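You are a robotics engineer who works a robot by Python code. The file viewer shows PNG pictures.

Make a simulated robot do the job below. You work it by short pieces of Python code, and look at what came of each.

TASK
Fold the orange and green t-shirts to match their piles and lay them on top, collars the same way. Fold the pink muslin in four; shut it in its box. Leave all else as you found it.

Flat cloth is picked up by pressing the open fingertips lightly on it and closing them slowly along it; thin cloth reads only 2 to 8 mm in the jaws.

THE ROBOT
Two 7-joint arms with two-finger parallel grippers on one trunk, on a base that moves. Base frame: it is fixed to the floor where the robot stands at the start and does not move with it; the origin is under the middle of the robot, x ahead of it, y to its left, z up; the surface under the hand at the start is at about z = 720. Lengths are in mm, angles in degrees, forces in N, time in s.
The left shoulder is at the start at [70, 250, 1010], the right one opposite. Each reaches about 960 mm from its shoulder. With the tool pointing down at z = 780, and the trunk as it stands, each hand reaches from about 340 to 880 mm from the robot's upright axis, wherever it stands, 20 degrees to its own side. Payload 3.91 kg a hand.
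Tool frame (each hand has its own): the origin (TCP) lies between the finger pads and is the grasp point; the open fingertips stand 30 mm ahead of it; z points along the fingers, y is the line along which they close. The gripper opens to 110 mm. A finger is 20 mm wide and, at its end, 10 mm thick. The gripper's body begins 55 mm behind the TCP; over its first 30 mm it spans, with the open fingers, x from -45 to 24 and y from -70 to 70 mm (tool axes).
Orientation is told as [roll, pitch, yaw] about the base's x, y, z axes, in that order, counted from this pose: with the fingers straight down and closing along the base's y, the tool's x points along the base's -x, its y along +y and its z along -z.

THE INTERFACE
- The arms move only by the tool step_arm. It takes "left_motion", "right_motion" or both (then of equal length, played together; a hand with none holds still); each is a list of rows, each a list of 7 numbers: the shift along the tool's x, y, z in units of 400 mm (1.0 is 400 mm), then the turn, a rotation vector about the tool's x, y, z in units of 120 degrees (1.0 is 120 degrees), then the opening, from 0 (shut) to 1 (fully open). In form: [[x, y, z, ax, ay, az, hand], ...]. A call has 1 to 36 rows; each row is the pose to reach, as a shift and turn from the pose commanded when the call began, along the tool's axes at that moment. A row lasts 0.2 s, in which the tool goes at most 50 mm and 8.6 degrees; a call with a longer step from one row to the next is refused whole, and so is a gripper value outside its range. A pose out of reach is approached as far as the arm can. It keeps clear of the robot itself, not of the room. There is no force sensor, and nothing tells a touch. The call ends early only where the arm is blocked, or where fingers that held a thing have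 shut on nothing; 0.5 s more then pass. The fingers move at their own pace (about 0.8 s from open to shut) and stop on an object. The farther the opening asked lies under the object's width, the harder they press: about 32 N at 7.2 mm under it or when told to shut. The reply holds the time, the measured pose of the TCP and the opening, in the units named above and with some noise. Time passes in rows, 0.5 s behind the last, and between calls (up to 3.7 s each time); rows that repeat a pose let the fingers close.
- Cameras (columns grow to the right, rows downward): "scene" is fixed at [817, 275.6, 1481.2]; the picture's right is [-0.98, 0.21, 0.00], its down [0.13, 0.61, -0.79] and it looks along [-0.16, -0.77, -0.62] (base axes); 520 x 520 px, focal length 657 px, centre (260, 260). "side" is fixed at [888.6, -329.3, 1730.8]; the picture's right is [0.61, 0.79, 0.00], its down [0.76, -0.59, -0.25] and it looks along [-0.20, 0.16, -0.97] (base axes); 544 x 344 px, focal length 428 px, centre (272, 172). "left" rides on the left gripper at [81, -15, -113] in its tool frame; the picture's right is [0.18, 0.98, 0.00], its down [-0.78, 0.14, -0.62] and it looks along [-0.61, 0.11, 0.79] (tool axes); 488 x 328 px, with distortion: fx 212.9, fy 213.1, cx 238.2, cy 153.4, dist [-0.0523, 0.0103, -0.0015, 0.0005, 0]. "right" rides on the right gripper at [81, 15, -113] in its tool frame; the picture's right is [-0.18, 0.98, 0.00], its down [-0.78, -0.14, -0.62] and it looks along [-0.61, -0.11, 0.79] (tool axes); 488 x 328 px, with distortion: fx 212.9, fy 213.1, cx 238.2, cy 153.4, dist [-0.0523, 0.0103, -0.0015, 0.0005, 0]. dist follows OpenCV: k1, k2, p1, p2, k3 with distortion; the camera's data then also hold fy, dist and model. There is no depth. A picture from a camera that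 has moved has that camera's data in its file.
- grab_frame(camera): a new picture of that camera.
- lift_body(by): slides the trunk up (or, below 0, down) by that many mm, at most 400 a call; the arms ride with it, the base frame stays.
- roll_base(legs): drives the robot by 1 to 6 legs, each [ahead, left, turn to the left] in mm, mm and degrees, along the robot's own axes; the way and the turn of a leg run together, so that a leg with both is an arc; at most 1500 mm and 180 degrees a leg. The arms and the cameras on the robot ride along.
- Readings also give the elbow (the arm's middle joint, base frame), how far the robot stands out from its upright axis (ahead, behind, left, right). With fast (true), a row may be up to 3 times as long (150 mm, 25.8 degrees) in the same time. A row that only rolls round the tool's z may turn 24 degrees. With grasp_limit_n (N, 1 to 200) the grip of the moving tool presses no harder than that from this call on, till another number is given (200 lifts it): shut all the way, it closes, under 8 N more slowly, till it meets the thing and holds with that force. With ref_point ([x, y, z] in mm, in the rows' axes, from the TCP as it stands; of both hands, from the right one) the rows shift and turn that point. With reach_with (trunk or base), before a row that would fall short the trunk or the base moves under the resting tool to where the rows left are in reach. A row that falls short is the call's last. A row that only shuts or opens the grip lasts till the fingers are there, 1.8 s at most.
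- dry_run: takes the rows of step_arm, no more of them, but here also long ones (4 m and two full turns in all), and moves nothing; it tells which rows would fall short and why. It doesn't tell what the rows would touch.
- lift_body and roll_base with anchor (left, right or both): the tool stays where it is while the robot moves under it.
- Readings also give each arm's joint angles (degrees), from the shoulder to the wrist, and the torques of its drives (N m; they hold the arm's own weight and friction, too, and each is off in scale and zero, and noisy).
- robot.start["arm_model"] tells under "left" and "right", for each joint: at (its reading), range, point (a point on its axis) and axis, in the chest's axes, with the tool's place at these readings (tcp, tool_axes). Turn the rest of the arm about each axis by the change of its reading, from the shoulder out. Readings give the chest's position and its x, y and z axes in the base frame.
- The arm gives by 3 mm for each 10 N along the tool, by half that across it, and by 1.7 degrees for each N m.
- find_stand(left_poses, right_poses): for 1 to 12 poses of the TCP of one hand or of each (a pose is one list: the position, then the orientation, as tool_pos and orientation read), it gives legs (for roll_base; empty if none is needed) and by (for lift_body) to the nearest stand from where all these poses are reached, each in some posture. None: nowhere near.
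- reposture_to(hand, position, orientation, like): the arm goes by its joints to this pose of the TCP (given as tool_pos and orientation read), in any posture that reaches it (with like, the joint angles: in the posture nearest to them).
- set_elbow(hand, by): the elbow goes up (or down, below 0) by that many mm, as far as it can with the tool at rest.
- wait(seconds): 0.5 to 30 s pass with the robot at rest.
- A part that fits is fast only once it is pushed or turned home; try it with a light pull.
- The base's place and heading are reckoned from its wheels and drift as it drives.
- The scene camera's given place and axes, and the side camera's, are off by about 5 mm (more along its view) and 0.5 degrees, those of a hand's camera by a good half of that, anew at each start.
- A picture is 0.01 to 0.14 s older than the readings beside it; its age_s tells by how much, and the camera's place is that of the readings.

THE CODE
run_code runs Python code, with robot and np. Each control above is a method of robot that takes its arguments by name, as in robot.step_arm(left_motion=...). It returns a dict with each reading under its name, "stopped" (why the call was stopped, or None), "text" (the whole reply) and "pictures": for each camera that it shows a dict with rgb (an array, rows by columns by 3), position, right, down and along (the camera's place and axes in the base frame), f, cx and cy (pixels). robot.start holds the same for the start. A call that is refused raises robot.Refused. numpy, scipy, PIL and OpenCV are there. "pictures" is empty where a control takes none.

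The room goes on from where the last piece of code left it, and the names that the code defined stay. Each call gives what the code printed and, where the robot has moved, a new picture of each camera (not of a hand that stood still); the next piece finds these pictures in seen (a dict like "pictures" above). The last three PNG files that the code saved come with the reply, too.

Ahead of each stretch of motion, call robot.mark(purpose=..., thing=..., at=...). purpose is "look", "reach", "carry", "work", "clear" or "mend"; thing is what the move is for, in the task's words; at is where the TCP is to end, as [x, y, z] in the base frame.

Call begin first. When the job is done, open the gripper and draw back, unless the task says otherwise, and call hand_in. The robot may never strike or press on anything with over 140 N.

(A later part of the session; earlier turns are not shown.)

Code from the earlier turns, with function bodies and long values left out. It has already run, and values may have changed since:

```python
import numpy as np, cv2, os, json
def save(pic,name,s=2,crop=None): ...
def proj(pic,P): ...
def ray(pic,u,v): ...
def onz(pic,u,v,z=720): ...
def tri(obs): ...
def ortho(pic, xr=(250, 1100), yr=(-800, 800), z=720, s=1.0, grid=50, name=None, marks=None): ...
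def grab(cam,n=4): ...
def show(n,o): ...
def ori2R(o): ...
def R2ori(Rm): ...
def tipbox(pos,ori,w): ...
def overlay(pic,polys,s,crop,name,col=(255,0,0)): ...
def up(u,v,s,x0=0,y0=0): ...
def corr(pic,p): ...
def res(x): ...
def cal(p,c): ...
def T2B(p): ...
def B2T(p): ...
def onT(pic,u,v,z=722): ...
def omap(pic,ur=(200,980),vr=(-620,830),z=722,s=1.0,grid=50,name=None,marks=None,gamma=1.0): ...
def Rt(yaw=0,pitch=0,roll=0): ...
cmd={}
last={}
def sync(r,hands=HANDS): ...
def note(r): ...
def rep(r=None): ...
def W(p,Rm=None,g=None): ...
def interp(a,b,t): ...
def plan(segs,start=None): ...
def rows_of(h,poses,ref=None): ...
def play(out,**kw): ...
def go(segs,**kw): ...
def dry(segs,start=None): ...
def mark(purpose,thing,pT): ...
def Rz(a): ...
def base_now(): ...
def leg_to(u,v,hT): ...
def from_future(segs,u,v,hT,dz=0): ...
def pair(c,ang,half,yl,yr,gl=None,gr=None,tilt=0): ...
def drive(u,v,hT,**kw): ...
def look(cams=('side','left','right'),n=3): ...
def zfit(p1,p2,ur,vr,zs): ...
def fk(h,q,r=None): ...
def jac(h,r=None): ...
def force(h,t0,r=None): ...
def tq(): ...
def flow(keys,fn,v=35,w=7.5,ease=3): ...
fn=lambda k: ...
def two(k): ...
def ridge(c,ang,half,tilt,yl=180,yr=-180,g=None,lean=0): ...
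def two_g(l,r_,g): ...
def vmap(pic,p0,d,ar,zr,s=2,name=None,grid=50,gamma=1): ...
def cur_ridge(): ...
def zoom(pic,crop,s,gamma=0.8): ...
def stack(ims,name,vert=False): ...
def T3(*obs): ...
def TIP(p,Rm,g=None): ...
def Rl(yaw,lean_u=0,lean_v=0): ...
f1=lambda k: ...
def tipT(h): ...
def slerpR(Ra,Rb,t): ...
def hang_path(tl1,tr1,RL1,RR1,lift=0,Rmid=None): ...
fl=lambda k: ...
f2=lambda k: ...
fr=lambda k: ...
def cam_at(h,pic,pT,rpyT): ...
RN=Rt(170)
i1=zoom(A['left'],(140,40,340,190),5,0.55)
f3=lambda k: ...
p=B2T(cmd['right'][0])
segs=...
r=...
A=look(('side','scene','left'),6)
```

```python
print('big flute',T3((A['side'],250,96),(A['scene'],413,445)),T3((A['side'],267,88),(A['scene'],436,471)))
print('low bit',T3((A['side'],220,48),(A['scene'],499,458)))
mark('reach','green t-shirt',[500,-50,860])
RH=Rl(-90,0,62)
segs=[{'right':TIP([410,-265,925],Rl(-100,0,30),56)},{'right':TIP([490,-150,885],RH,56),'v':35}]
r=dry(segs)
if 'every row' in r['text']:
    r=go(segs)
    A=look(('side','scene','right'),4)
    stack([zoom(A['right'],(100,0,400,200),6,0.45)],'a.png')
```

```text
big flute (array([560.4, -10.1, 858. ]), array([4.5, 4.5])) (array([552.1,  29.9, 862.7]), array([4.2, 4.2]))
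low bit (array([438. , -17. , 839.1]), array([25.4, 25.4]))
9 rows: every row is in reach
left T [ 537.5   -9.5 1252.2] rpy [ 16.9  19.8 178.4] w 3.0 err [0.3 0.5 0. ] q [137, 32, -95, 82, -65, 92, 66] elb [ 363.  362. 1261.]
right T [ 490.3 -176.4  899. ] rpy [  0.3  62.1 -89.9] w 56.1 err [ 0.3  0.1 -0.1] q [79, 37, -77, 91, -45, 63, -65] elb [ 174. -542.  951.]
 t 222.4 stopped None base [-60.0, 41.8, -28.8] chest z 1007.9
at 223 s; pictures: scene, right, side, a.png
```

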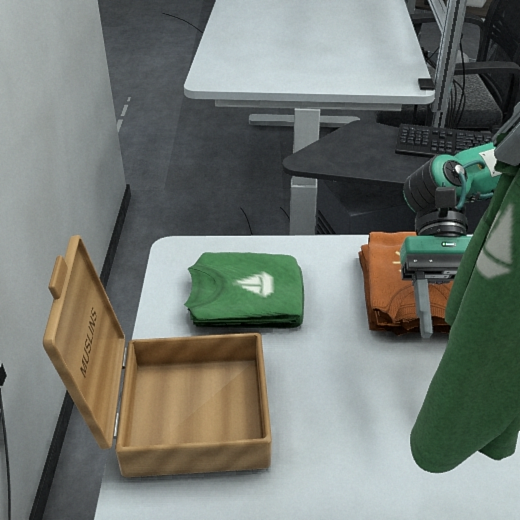

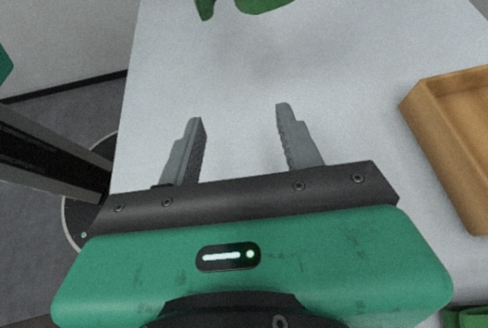

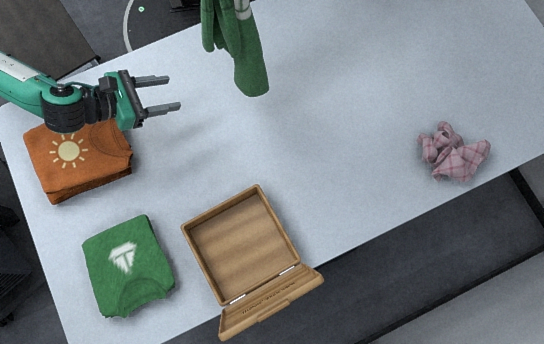

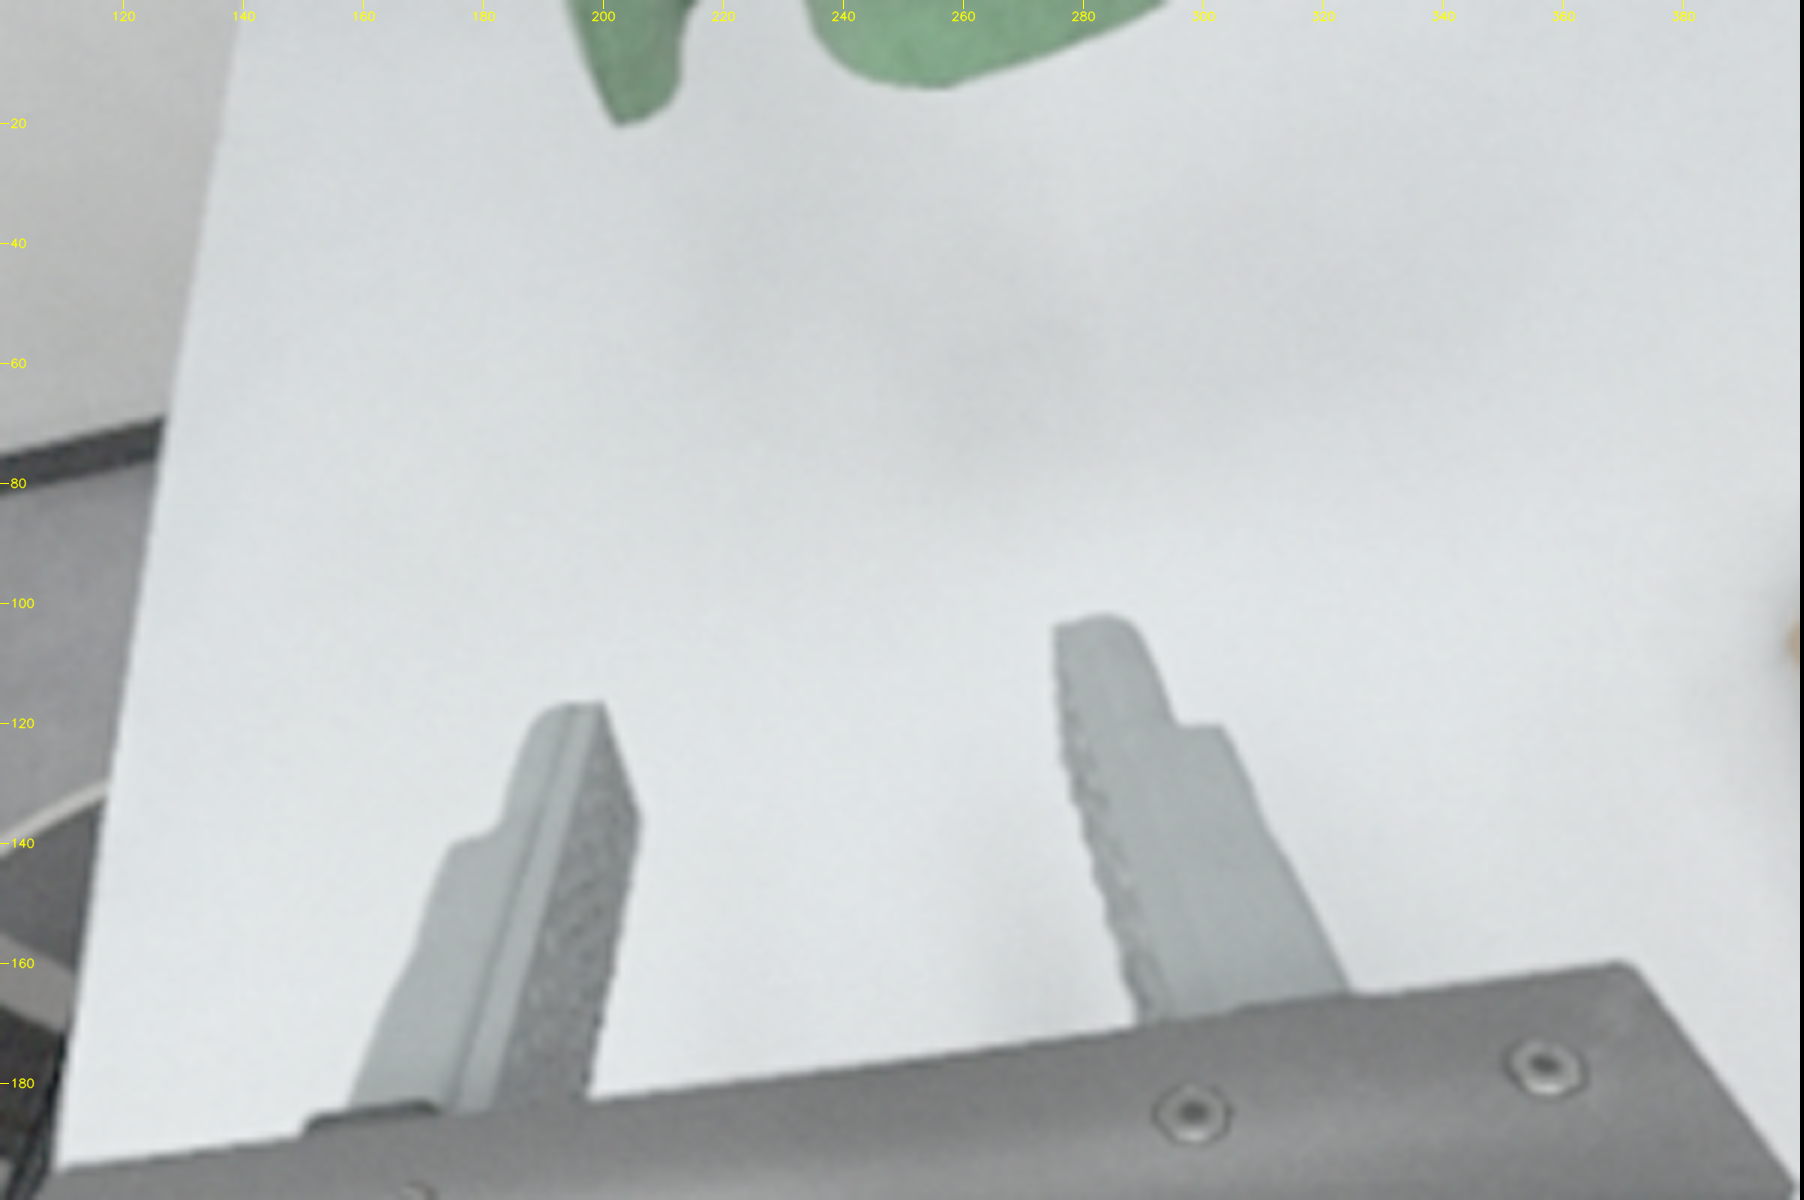

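```python
R1=A['right']
print(T3((R1,202,20),(A['scene'],511,459)),T3((R1,212,15),(A['side'],222,47)),T3((R1,250,14),(A['side'],236,84)))
RH=Rl(-90,0,74)
r=go([{'right':TIP([485,-85,900],RH,56),'v':25}])
A=look(('side','scene','right'),4)
stack([zoom(A['right'],(120,0,380,150),7,0.45)],'a.png')
stack([zoom(A['scene'],(390,330,520,490),6,0.45),zoom(A['side'],(165,0,290,120),8,0.5)],'b.png')
```

```text
(array([460.2,  14.1, 864.6]), array([3., 3.])) (array([464.3, -27.7, 904.2]), array([15., 15.])) (array([519.9, -26.5, 881.8]), array([7.6, 7.6]))
left T [ 537.6   -9.2 1252. ] rpy [ 17.   19.8 178.4] w 3.0 err [ 0.3  0.8 -0.2] q [137, 32, -95, 82, -65, 92, 66] elb [ 363.  362. 1261.]
right T [ 485.5 -113.9  908.1] rpy [  0.7  74.1 -89.4] w 56.1 err [ 0.5 -0.1 -0.2] q [73, 32, -72, 93, -41, 55, -67] elb [ 190. -518.  911.]
 t 224.1 stopped None base [-60.0, 41.9, -28.8] chest z 1007.9
at 224 s; pictures: scene, right, side, a.png, b.png
```

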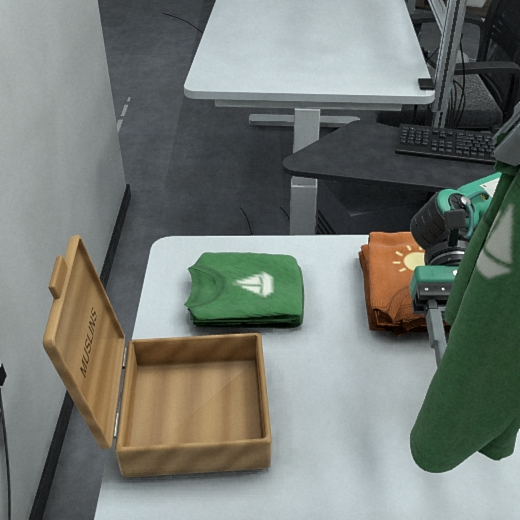

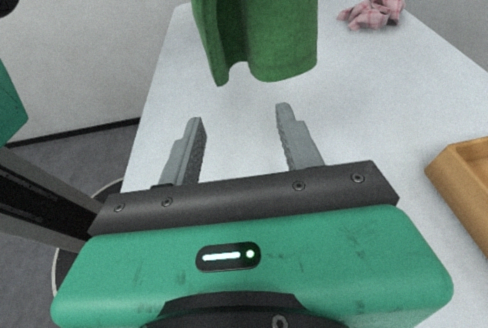

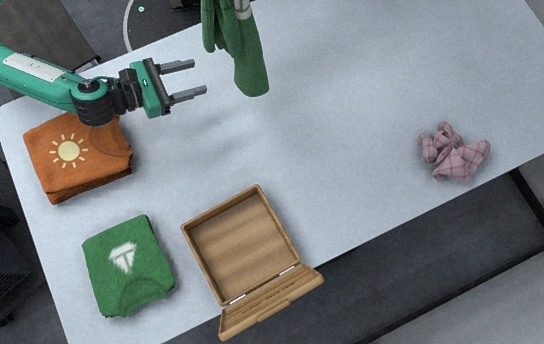

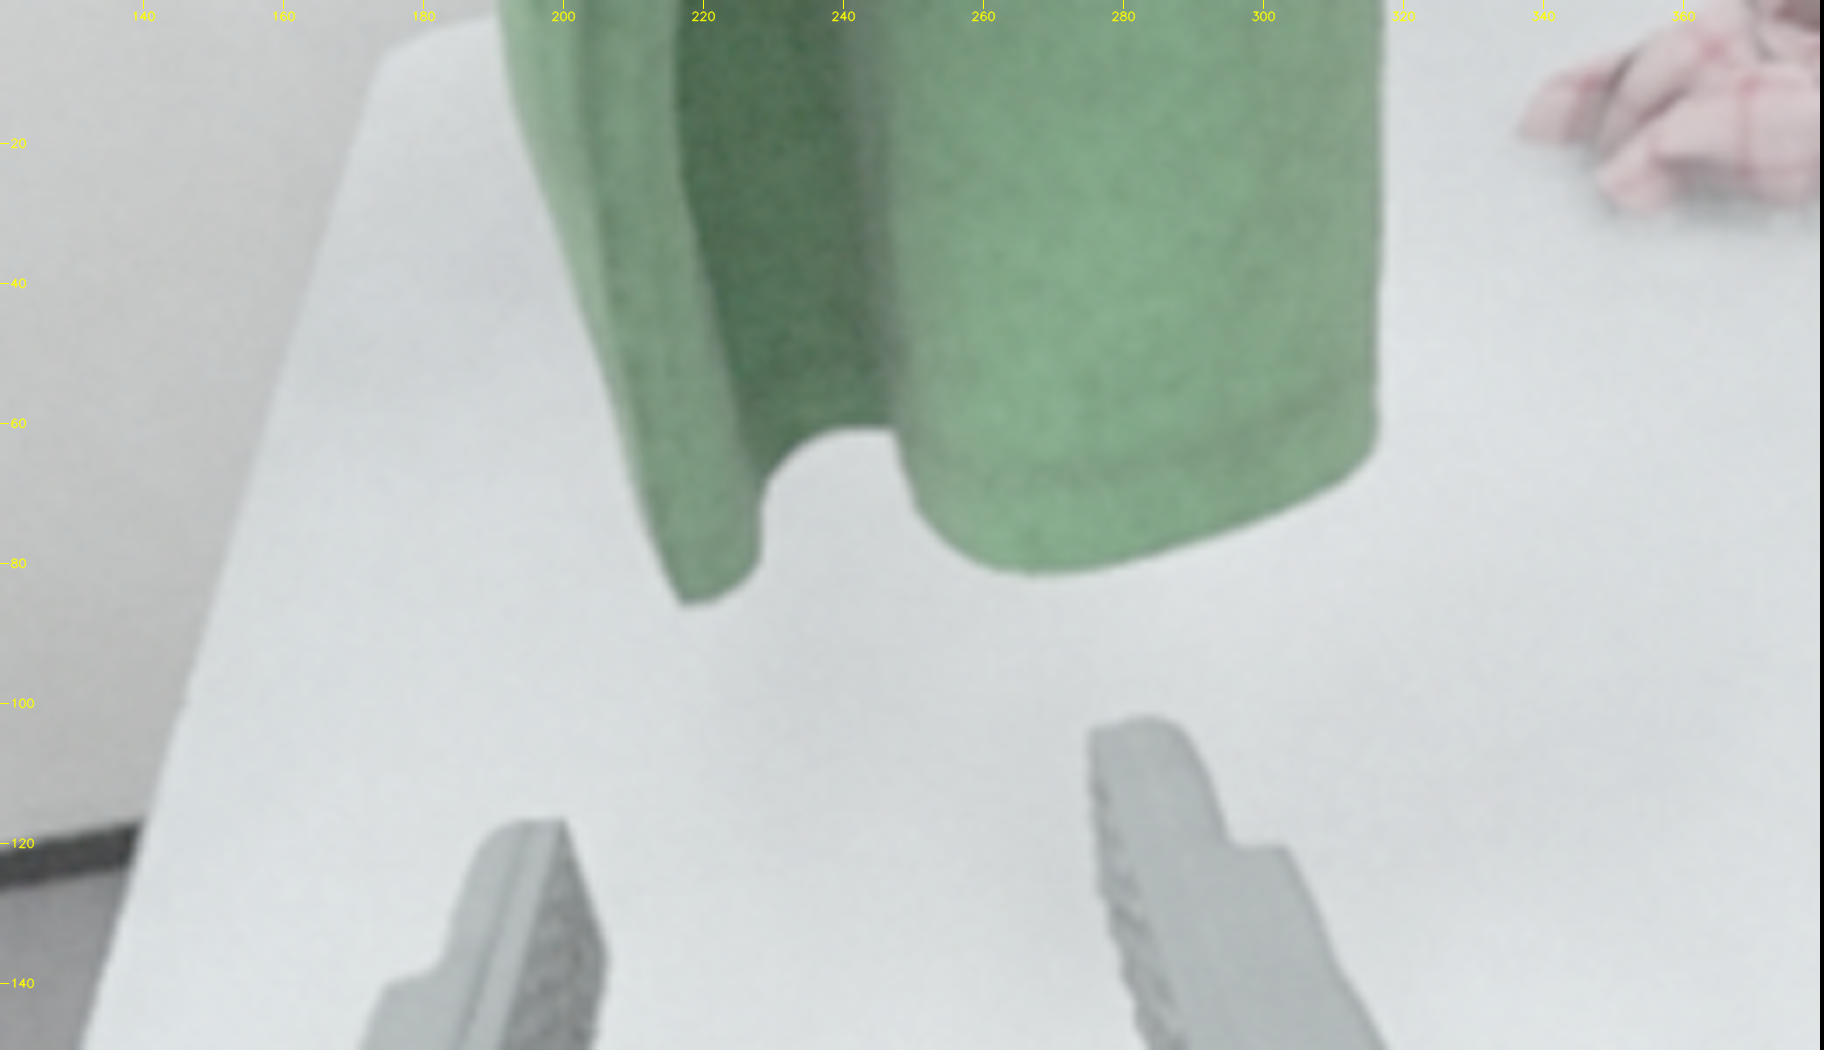

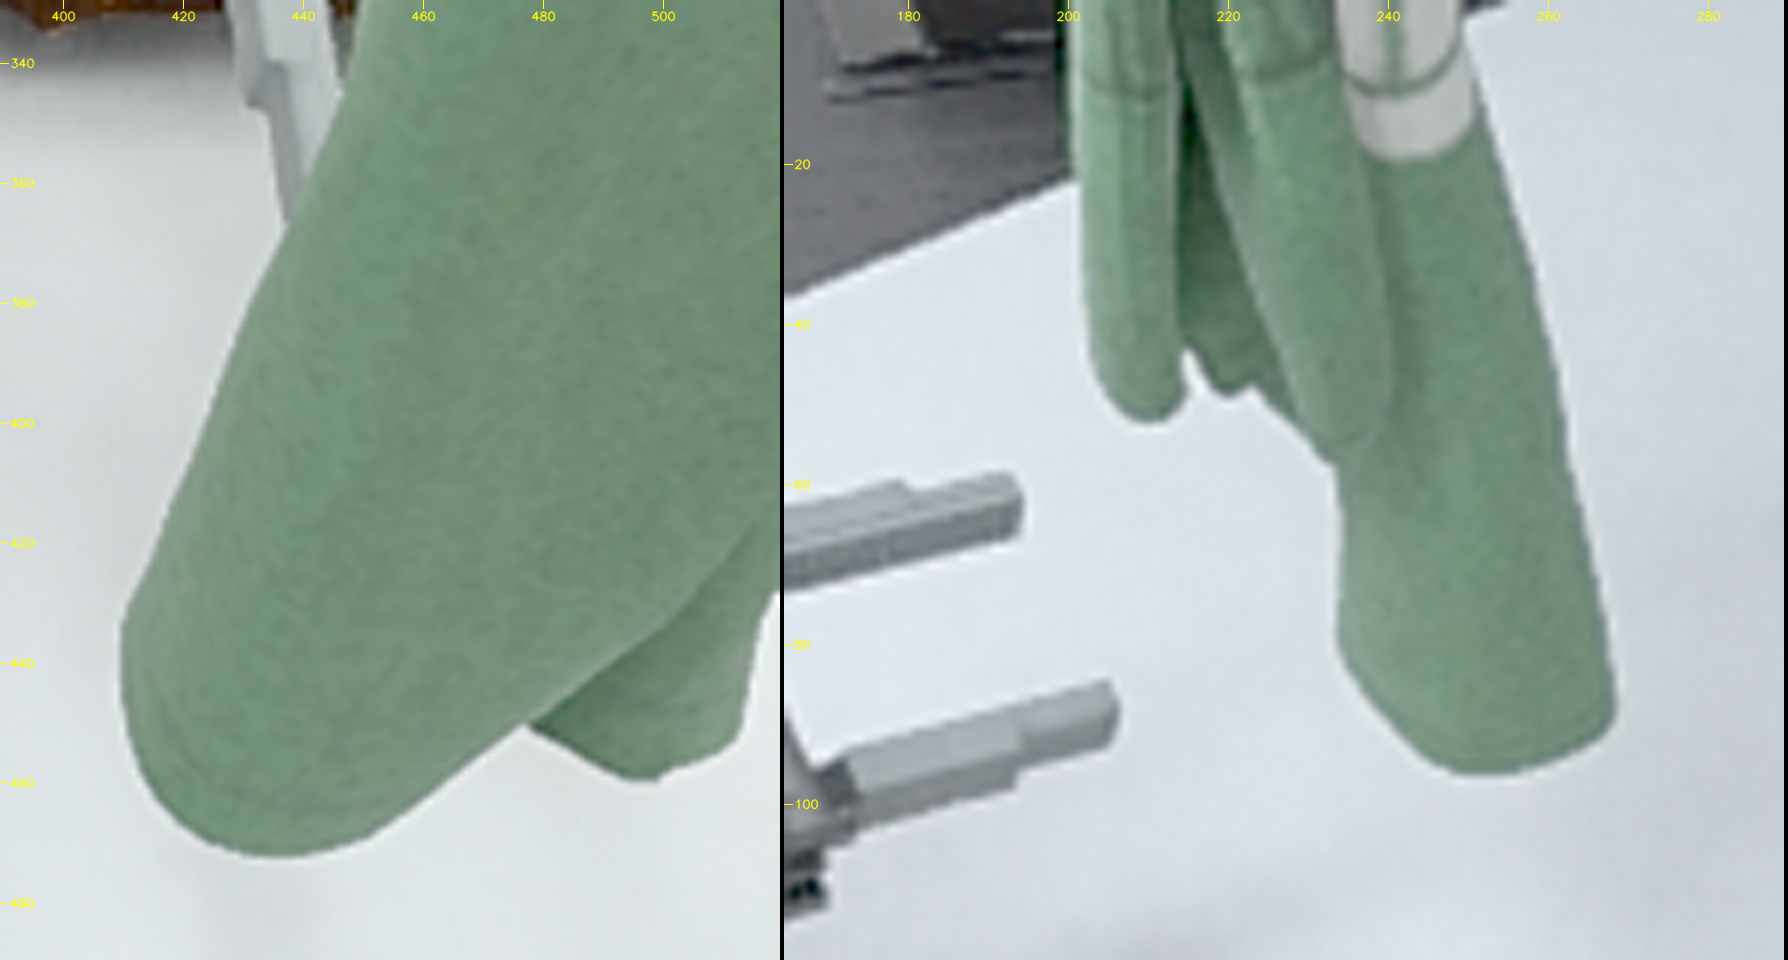

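```python
R2=A['right']
print('corner',T3((R1,202,20.3),(R2,217,86)),T3((R2,217,86),(A['side'],219.5,49)),T3((R2,217,86),(A['scene'],497,459.5)))
print('hem next',T3((R1,212.5,15),(R2,228,79)))
print('big flute',T3((R1,254,14),(R2,268,81.5)))
```

```text
corner (array([458.1,  15.4, 864.7]), array([1., 1.])) (array([460.7, -33. , 905.1]), array([9.5, 9.5])) (array([468.2,  12.6, 863. ]), array([9.2, 9.2]))
hem next (array([468. ,  51.9, 846.5]), array([1.7, 1.7]))
big flute (array([519.8,  14.6, 859.3]), array([0.2, 0.2]))
at 224 s; pictures: none, as the robot has not moved
```

```python
r=go([{'right':TIP([468,-30,888],RH,40),'v':25},{'right':TIP([464,8,880],RH,40),'v':16}])
A=look(('right',),2); i1=zoom(A['right'],(140,20,340,170),5,0.45)
stack([i1],'a.png')
print(T3((A['right'],238,110),(R2,217,86)))
```

```text
left T [ 537.7   -9.1 1252. ] rpy [ 17.   19.8 178.4] w 3.0 err [ 0.5  0.9 -0.2] q [136, 32, -95, 82, -65, 92, 66] elb [ 362.  363. 1261.]
right T [464.4 -20.5 887.6] rpy [  0.1  74.2 -90. ] w 40.2 err [ 0.4  0.3 -0.7] q [73, 25, -78, 98, -46, 43, -62] elb [ 221. -482.  905.]
 t 226.0 stopped None base [-60.0, 41.9, -28.8] chest z 1008.5
(array([453.8,  76. , 826.4]), array([6.4, 6.4]))
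at 226 s; pictures: scene, right, side, a.png
```

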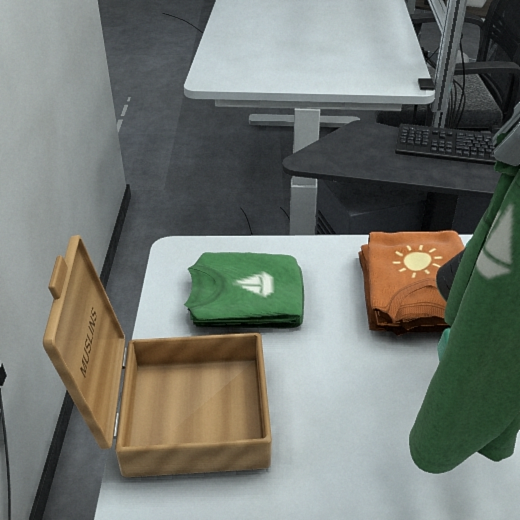

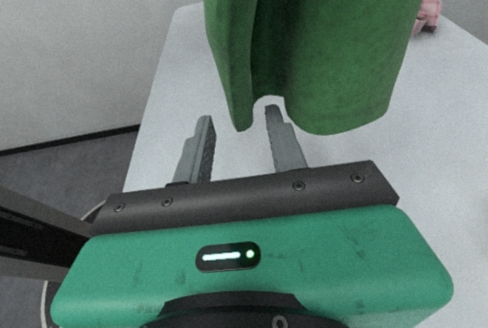

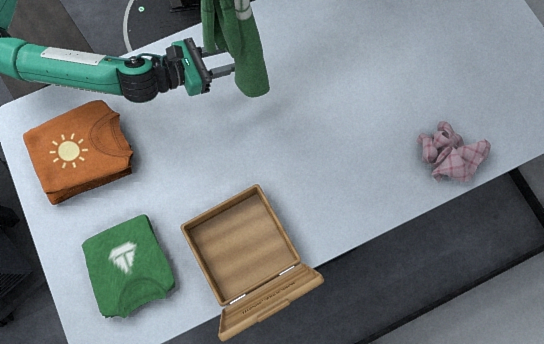

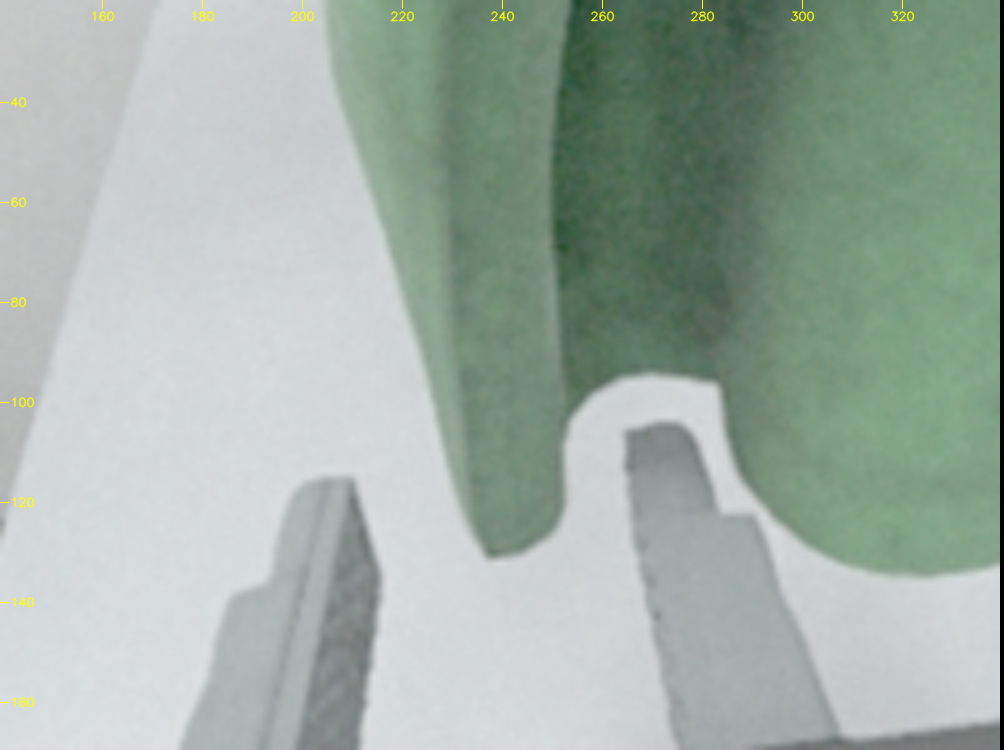

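```python
pc,e=T3((A['right'],237.5,131),(R2,217,86),(R1,202,20.3)); print(pc,e, T3((A['right'],237.5,131),(R2,217,86)))
if abs(pc[1]-15)<20 and abs(pc[2]-865)<15:
    tgt=[pc[0]+5,pc[1]+28,pc[2]+13]
    r=go([{'right':TIP(tgt,RH,40),'v':16},{'right':TIP(np.array(tgt)+[-1,0,0],RH,0),'n':3},{'n':2}])
A=look(('right',),2); stack([zoom(A['right'],(140,20,340,170),5,0.45)],'a.png')
print(tipT('left'),tipT('right'),np.linalg.norm(tipT('left')-tipT('right')))
```

```text
[460.6   7.5 870.2] [2.  0.2 2. ] (array([461.7,   6.9, 871. ]), array([1., 1.]))
left T [ 537.8   -8.8 1252. ] rpy [ 17.   19.8 178.4] w 3.0 err [ 0.6  1.2 -0.2] q [136, 32, -95, 82, -65, 92, 66] elb [ 362.  363. 1261.]
right T [465.8   7.4 890.9] rpy [ -0.6  74.1 -90.6] w 3.2 err [ 1.2  0.8 -0.6] q [74, 22, -79, 97, -48, 41, -60] elb [ 236. -466.  908.]
 t 232.8 stopped None base [-60.0, 41.9, -28.8] chest z 1008.5
[ 546.69313133  -19.06303121 1225.20693738] [464.6  35.5 883.2] 355.92857682277486
at 233 s; pictures: scene, right, side, a.png
```

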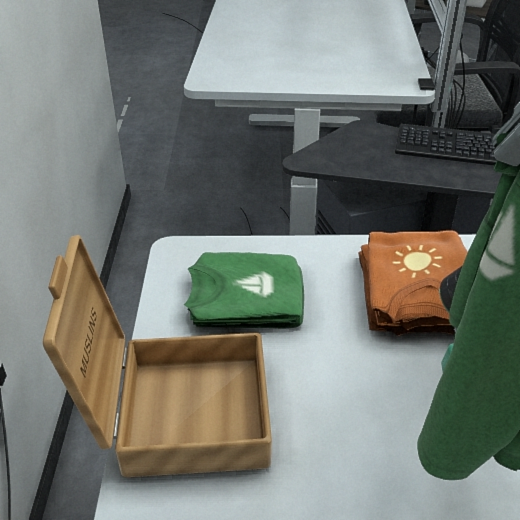

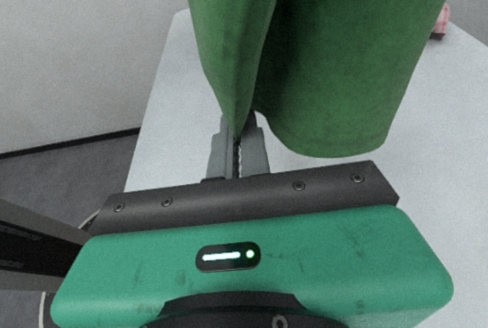

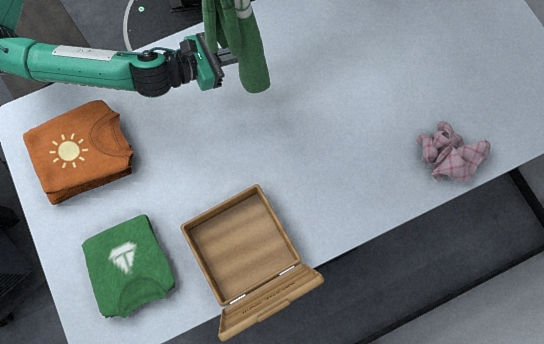

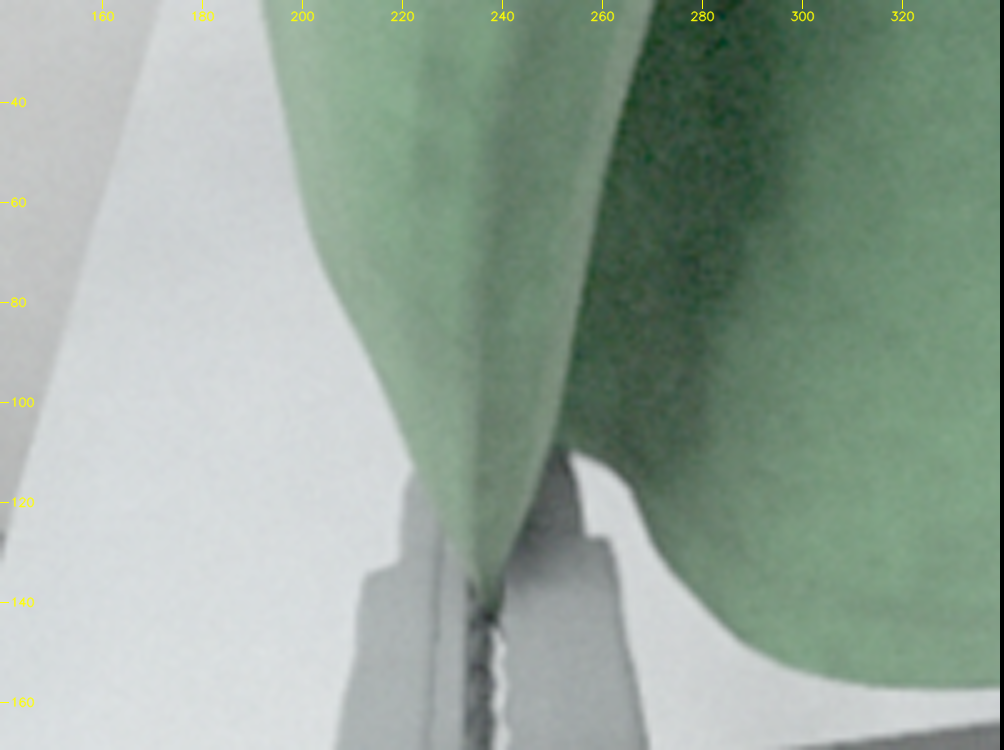

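```python
mark('work','green t-shirt',[582,197,765])
RLg,RRg=Rl(280,0,-12),Rl(-80,0,4)
dirv=np.array([-np.sin(np.radians(10)),np.cos(np.radians(10)),0]); nv=np.array([dirv[1],-dirv[0],0])
cE=np.array([613,18,0.]); c0=cE-nv*255+[0,0,1020]
fn2=hang_path(c0+dirv*180,c0-dirv*180,RLg,RRg,lift=25)
segs=flow([[0],[1]],fn2,v=30,w=7)
fl=lambda k:{'left':TIP(cE-nv*k[0]+dirv*180+[0,0,k[1]],RLg),'right':TIP(cE-nv*k[0]-dirv*180+[0,0,k[1]],RRg)}
r=dry(segs+[fl([0,738])])
if 'every row' in r['text']:
    r=go(segs)
    A=look(('side','scene','left','right'),2)
```

```text
28 rows: left hand would fall short: row 19 (row 19: joint 1, 7 at its end (1 is at the shoulder); short by 8.0 mm and 2.0 degrees; another posture of the arm reaches the last pose; with reach_with the robot looks for a place from which the rows are in reach)
at 233 s; pictures: scene, side
```

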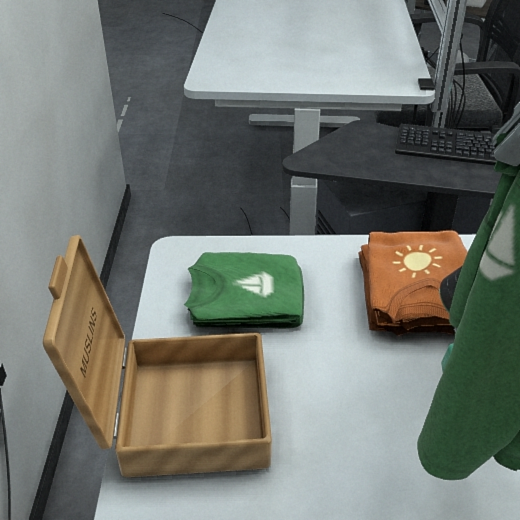

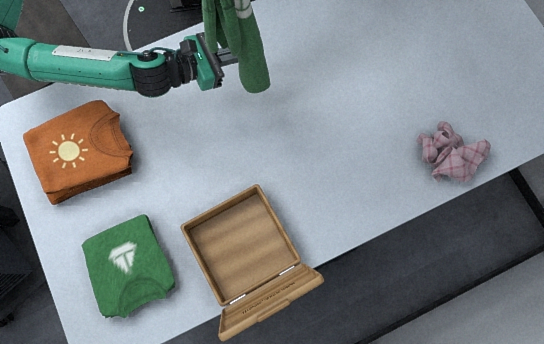

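```python
c0=cE-nv*245+[0,0,1020]
fn2=hang_path(c0+dirv*180,c0-dirv*180,Rl(252,0,-8),RRg,lift=25)
segs=flow([[0],[1]],fn2,v=30,w=7)
fl=lambda k:{'left':TIP(cE-nv*k[0]+dirv*k[3]+[0,0,k[1]],Rl(k[2],0,-8)),'right':TIP(cE-nv*k[0]-dirv*k[3]+[0,0,k[1]],RRg)}
r=dry(segs+[fl([0,738,275,180])])
if 'every row' in r['text']:
    r=go(segs)
    A=look(('side','scene','left','right'),2)
```

```text
25 rows: every row is in reach
left T [ 339.8  156.  1049.7] rpy [   2.4   -7.8 -108.4] w 3.0 err [-0.7 -0.9 -0. ] q [148, 63, -110, 131, -49, 90, 156] elb [ 283.  545. 1174.]
right T [ 403.8 -202.7 1049.4] rpy [  0.9   3.9 -80.2] w 3.2 err [ 0.8  1.2 -0.5] q [119, 30, -92, 100, -61, 95, -46] elb [ 170. -501. 1179.]
 t 237.2 stopped None base [-60.0, 41.9, -28.8] chest z 1008.0
at 238 s; pictures: scene, right, left, side
```

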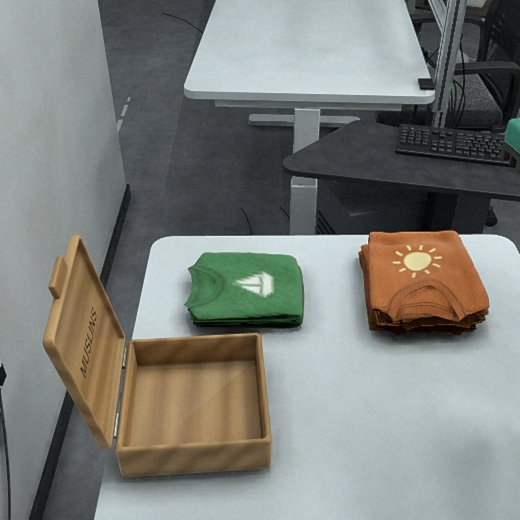

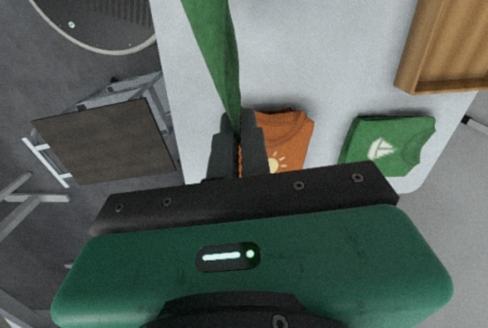

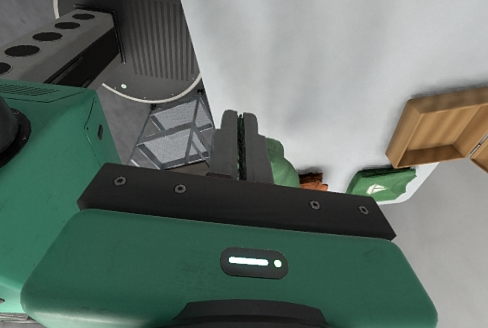

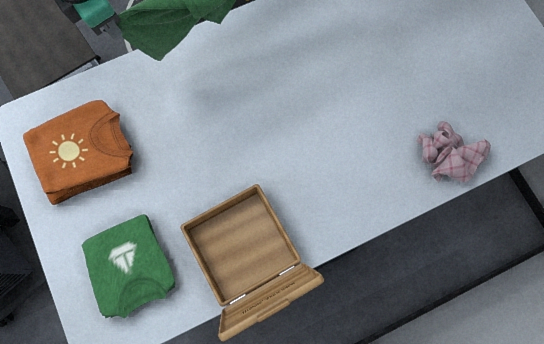

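```python
A=look(('side','left','right'),5)
stack([zoom(A['side'],(100,0,270,75),10,0.45)],'a.png')
stack([zoom(A['left'],(200,100,330,200),7,0.45),zoom(A['right'],(160,0,290,150),6,0.45)],'b.png')
print(last['left_joint torques'],last['right_joint torques'])
```

```text
[8.62, -9.31, 6.61, -4.34, 0.24, -0.07, 0.1] [18.64, -3.49, 10.88, -3.31, 0.11, 0.09, -0.12]
at 238 s; pictures: a.png, b.png
```

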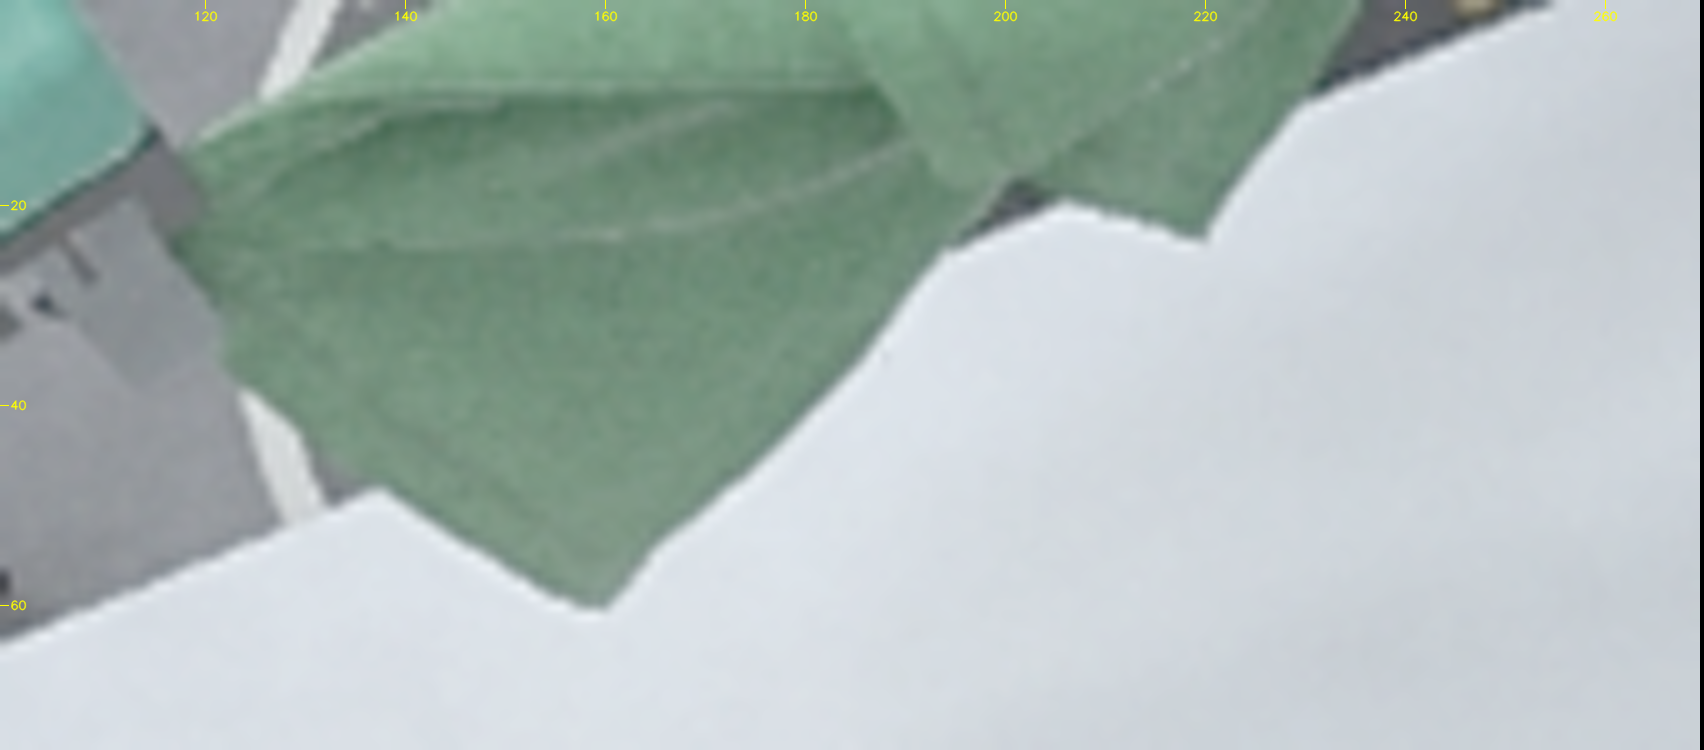

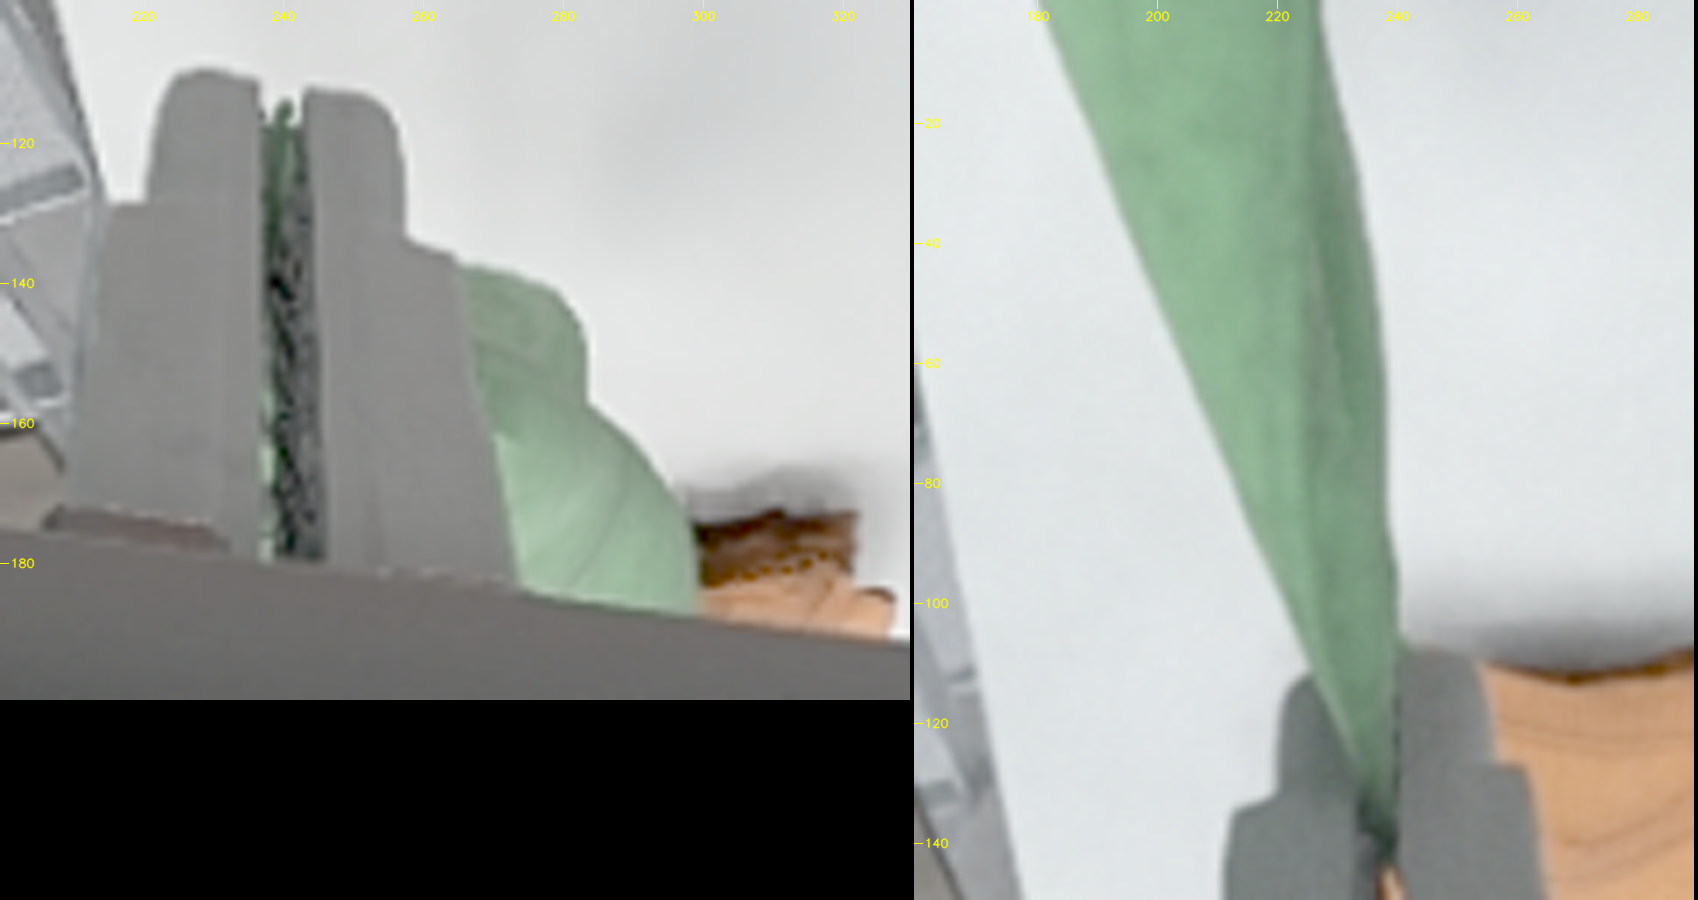

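```python
r=go(flow([[245,1020,252,180],[232,980,255,184],[120,865,265,184],[20,757,274,184],[0,739,275,184]],fl,v=26))
A=look(('side','scene','left','right'),3)
_=omap(A['side'],(260,760),(-300,330),s=2,name='a.png',gamma=0.6)
```

```text
left T [580.5 203.4 768.6] rpy [ -0.5  -8.  -85. ] w 3.0 err [-0.6  0.1 -0.1] q [112, 60, -126, 104, -79, 64, 150] elb [ 366.  512. 1077.]
right T [ 645.6 -165.   768.7] rpy [  0.6   3.9 -80.1] w 3.2 err [ 0.7  0.3 -0.2] q [92, 1, -103, 49, -77, 79, -71] elb [ 313. -340. 1015.]
 t 242.3 stopped None base [-60.0, 41.9, -28.8] chest z 1009.0
at 242 s; pictures: scene, right, left, side, a.png
```

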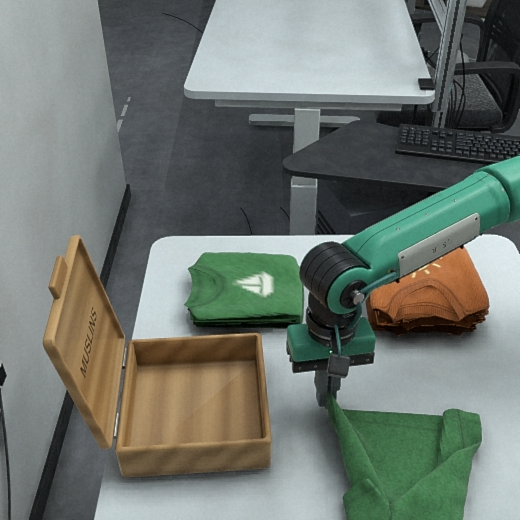

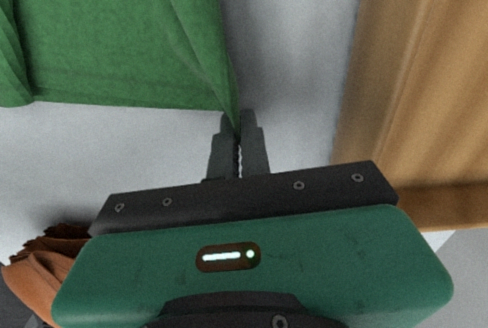

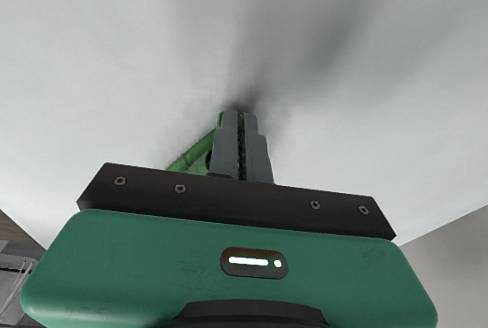

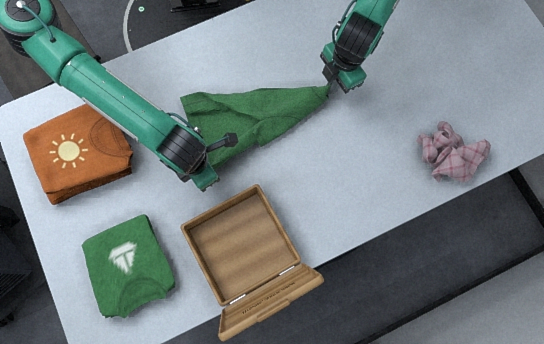

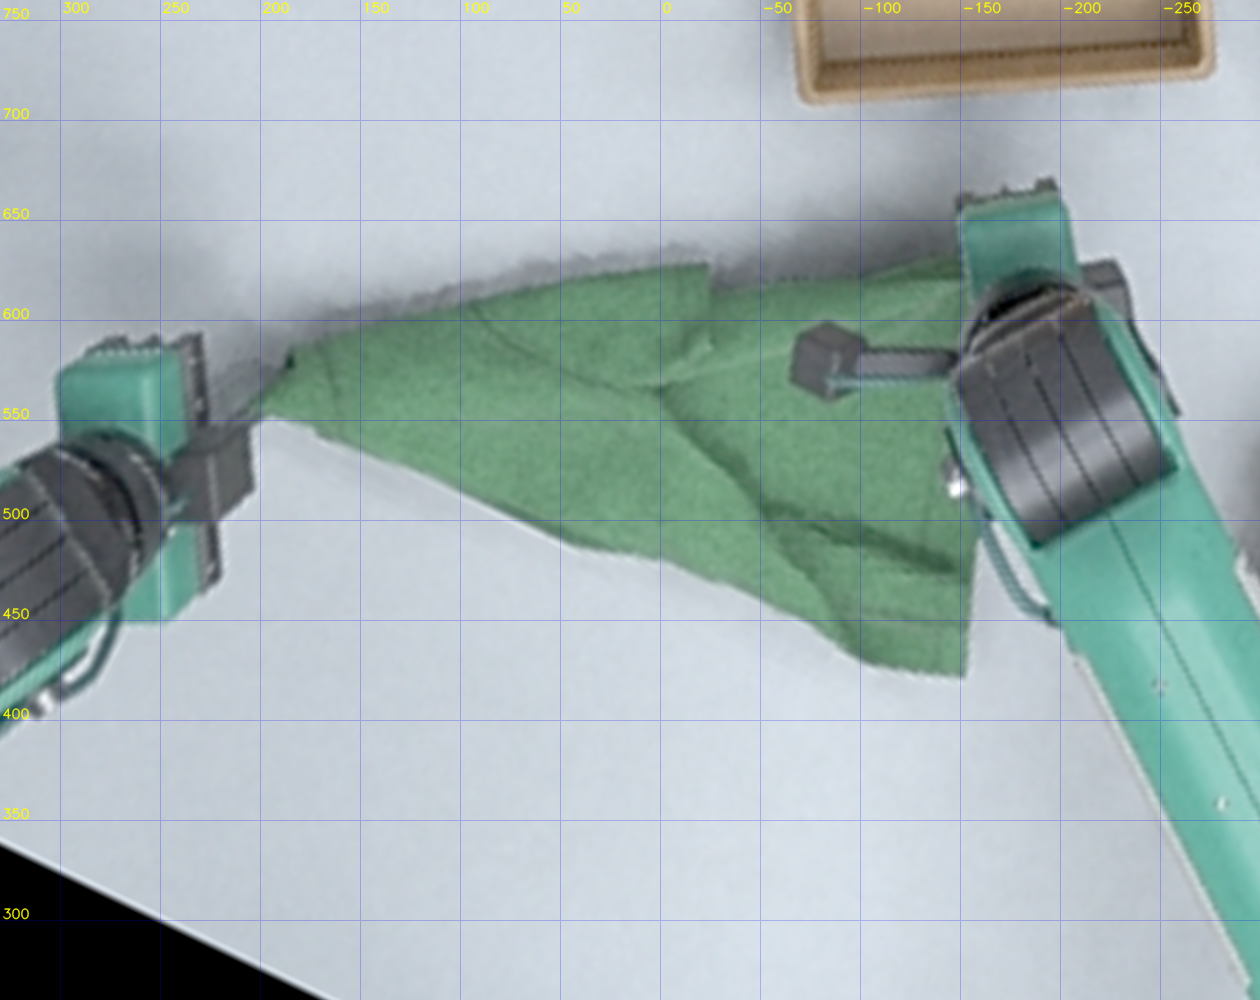

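```python
A=look(('side','scene','left','right'),8)
def enh(im,lo=2,hi=98):
    g=im.astype(np.float32); m=(g[...,1]>g[...,0]*1.12)
    l=g.mean(2); a,b=np.percentile(l[m],[lo,hi]) if m.sum()>50 else (0,255)
    k=np.clip((l-a)/(b-a)*0.8+0.12,0,1)*255
    out=np.where(m[...,None],np.stack([k*0.8,k,k*0.8],-1),g*0.8)
    return out.clip(0,255).astype(np.uint8)
stack([enh(zoom(A['side'],(170,70,345,180),10,1))],'a.png')
stack([enh(zoom(A['scene'],(320,390,495,520),9,1))],'b.png')
stack([enh(zoom(A['right'],(0,0,260,140),5,1)),enh(zoom(A['left'],(150,100,260,185),6,1))],'c.png')
```

```text
at 242 s; pictures: a.png, b.png, c.png
```

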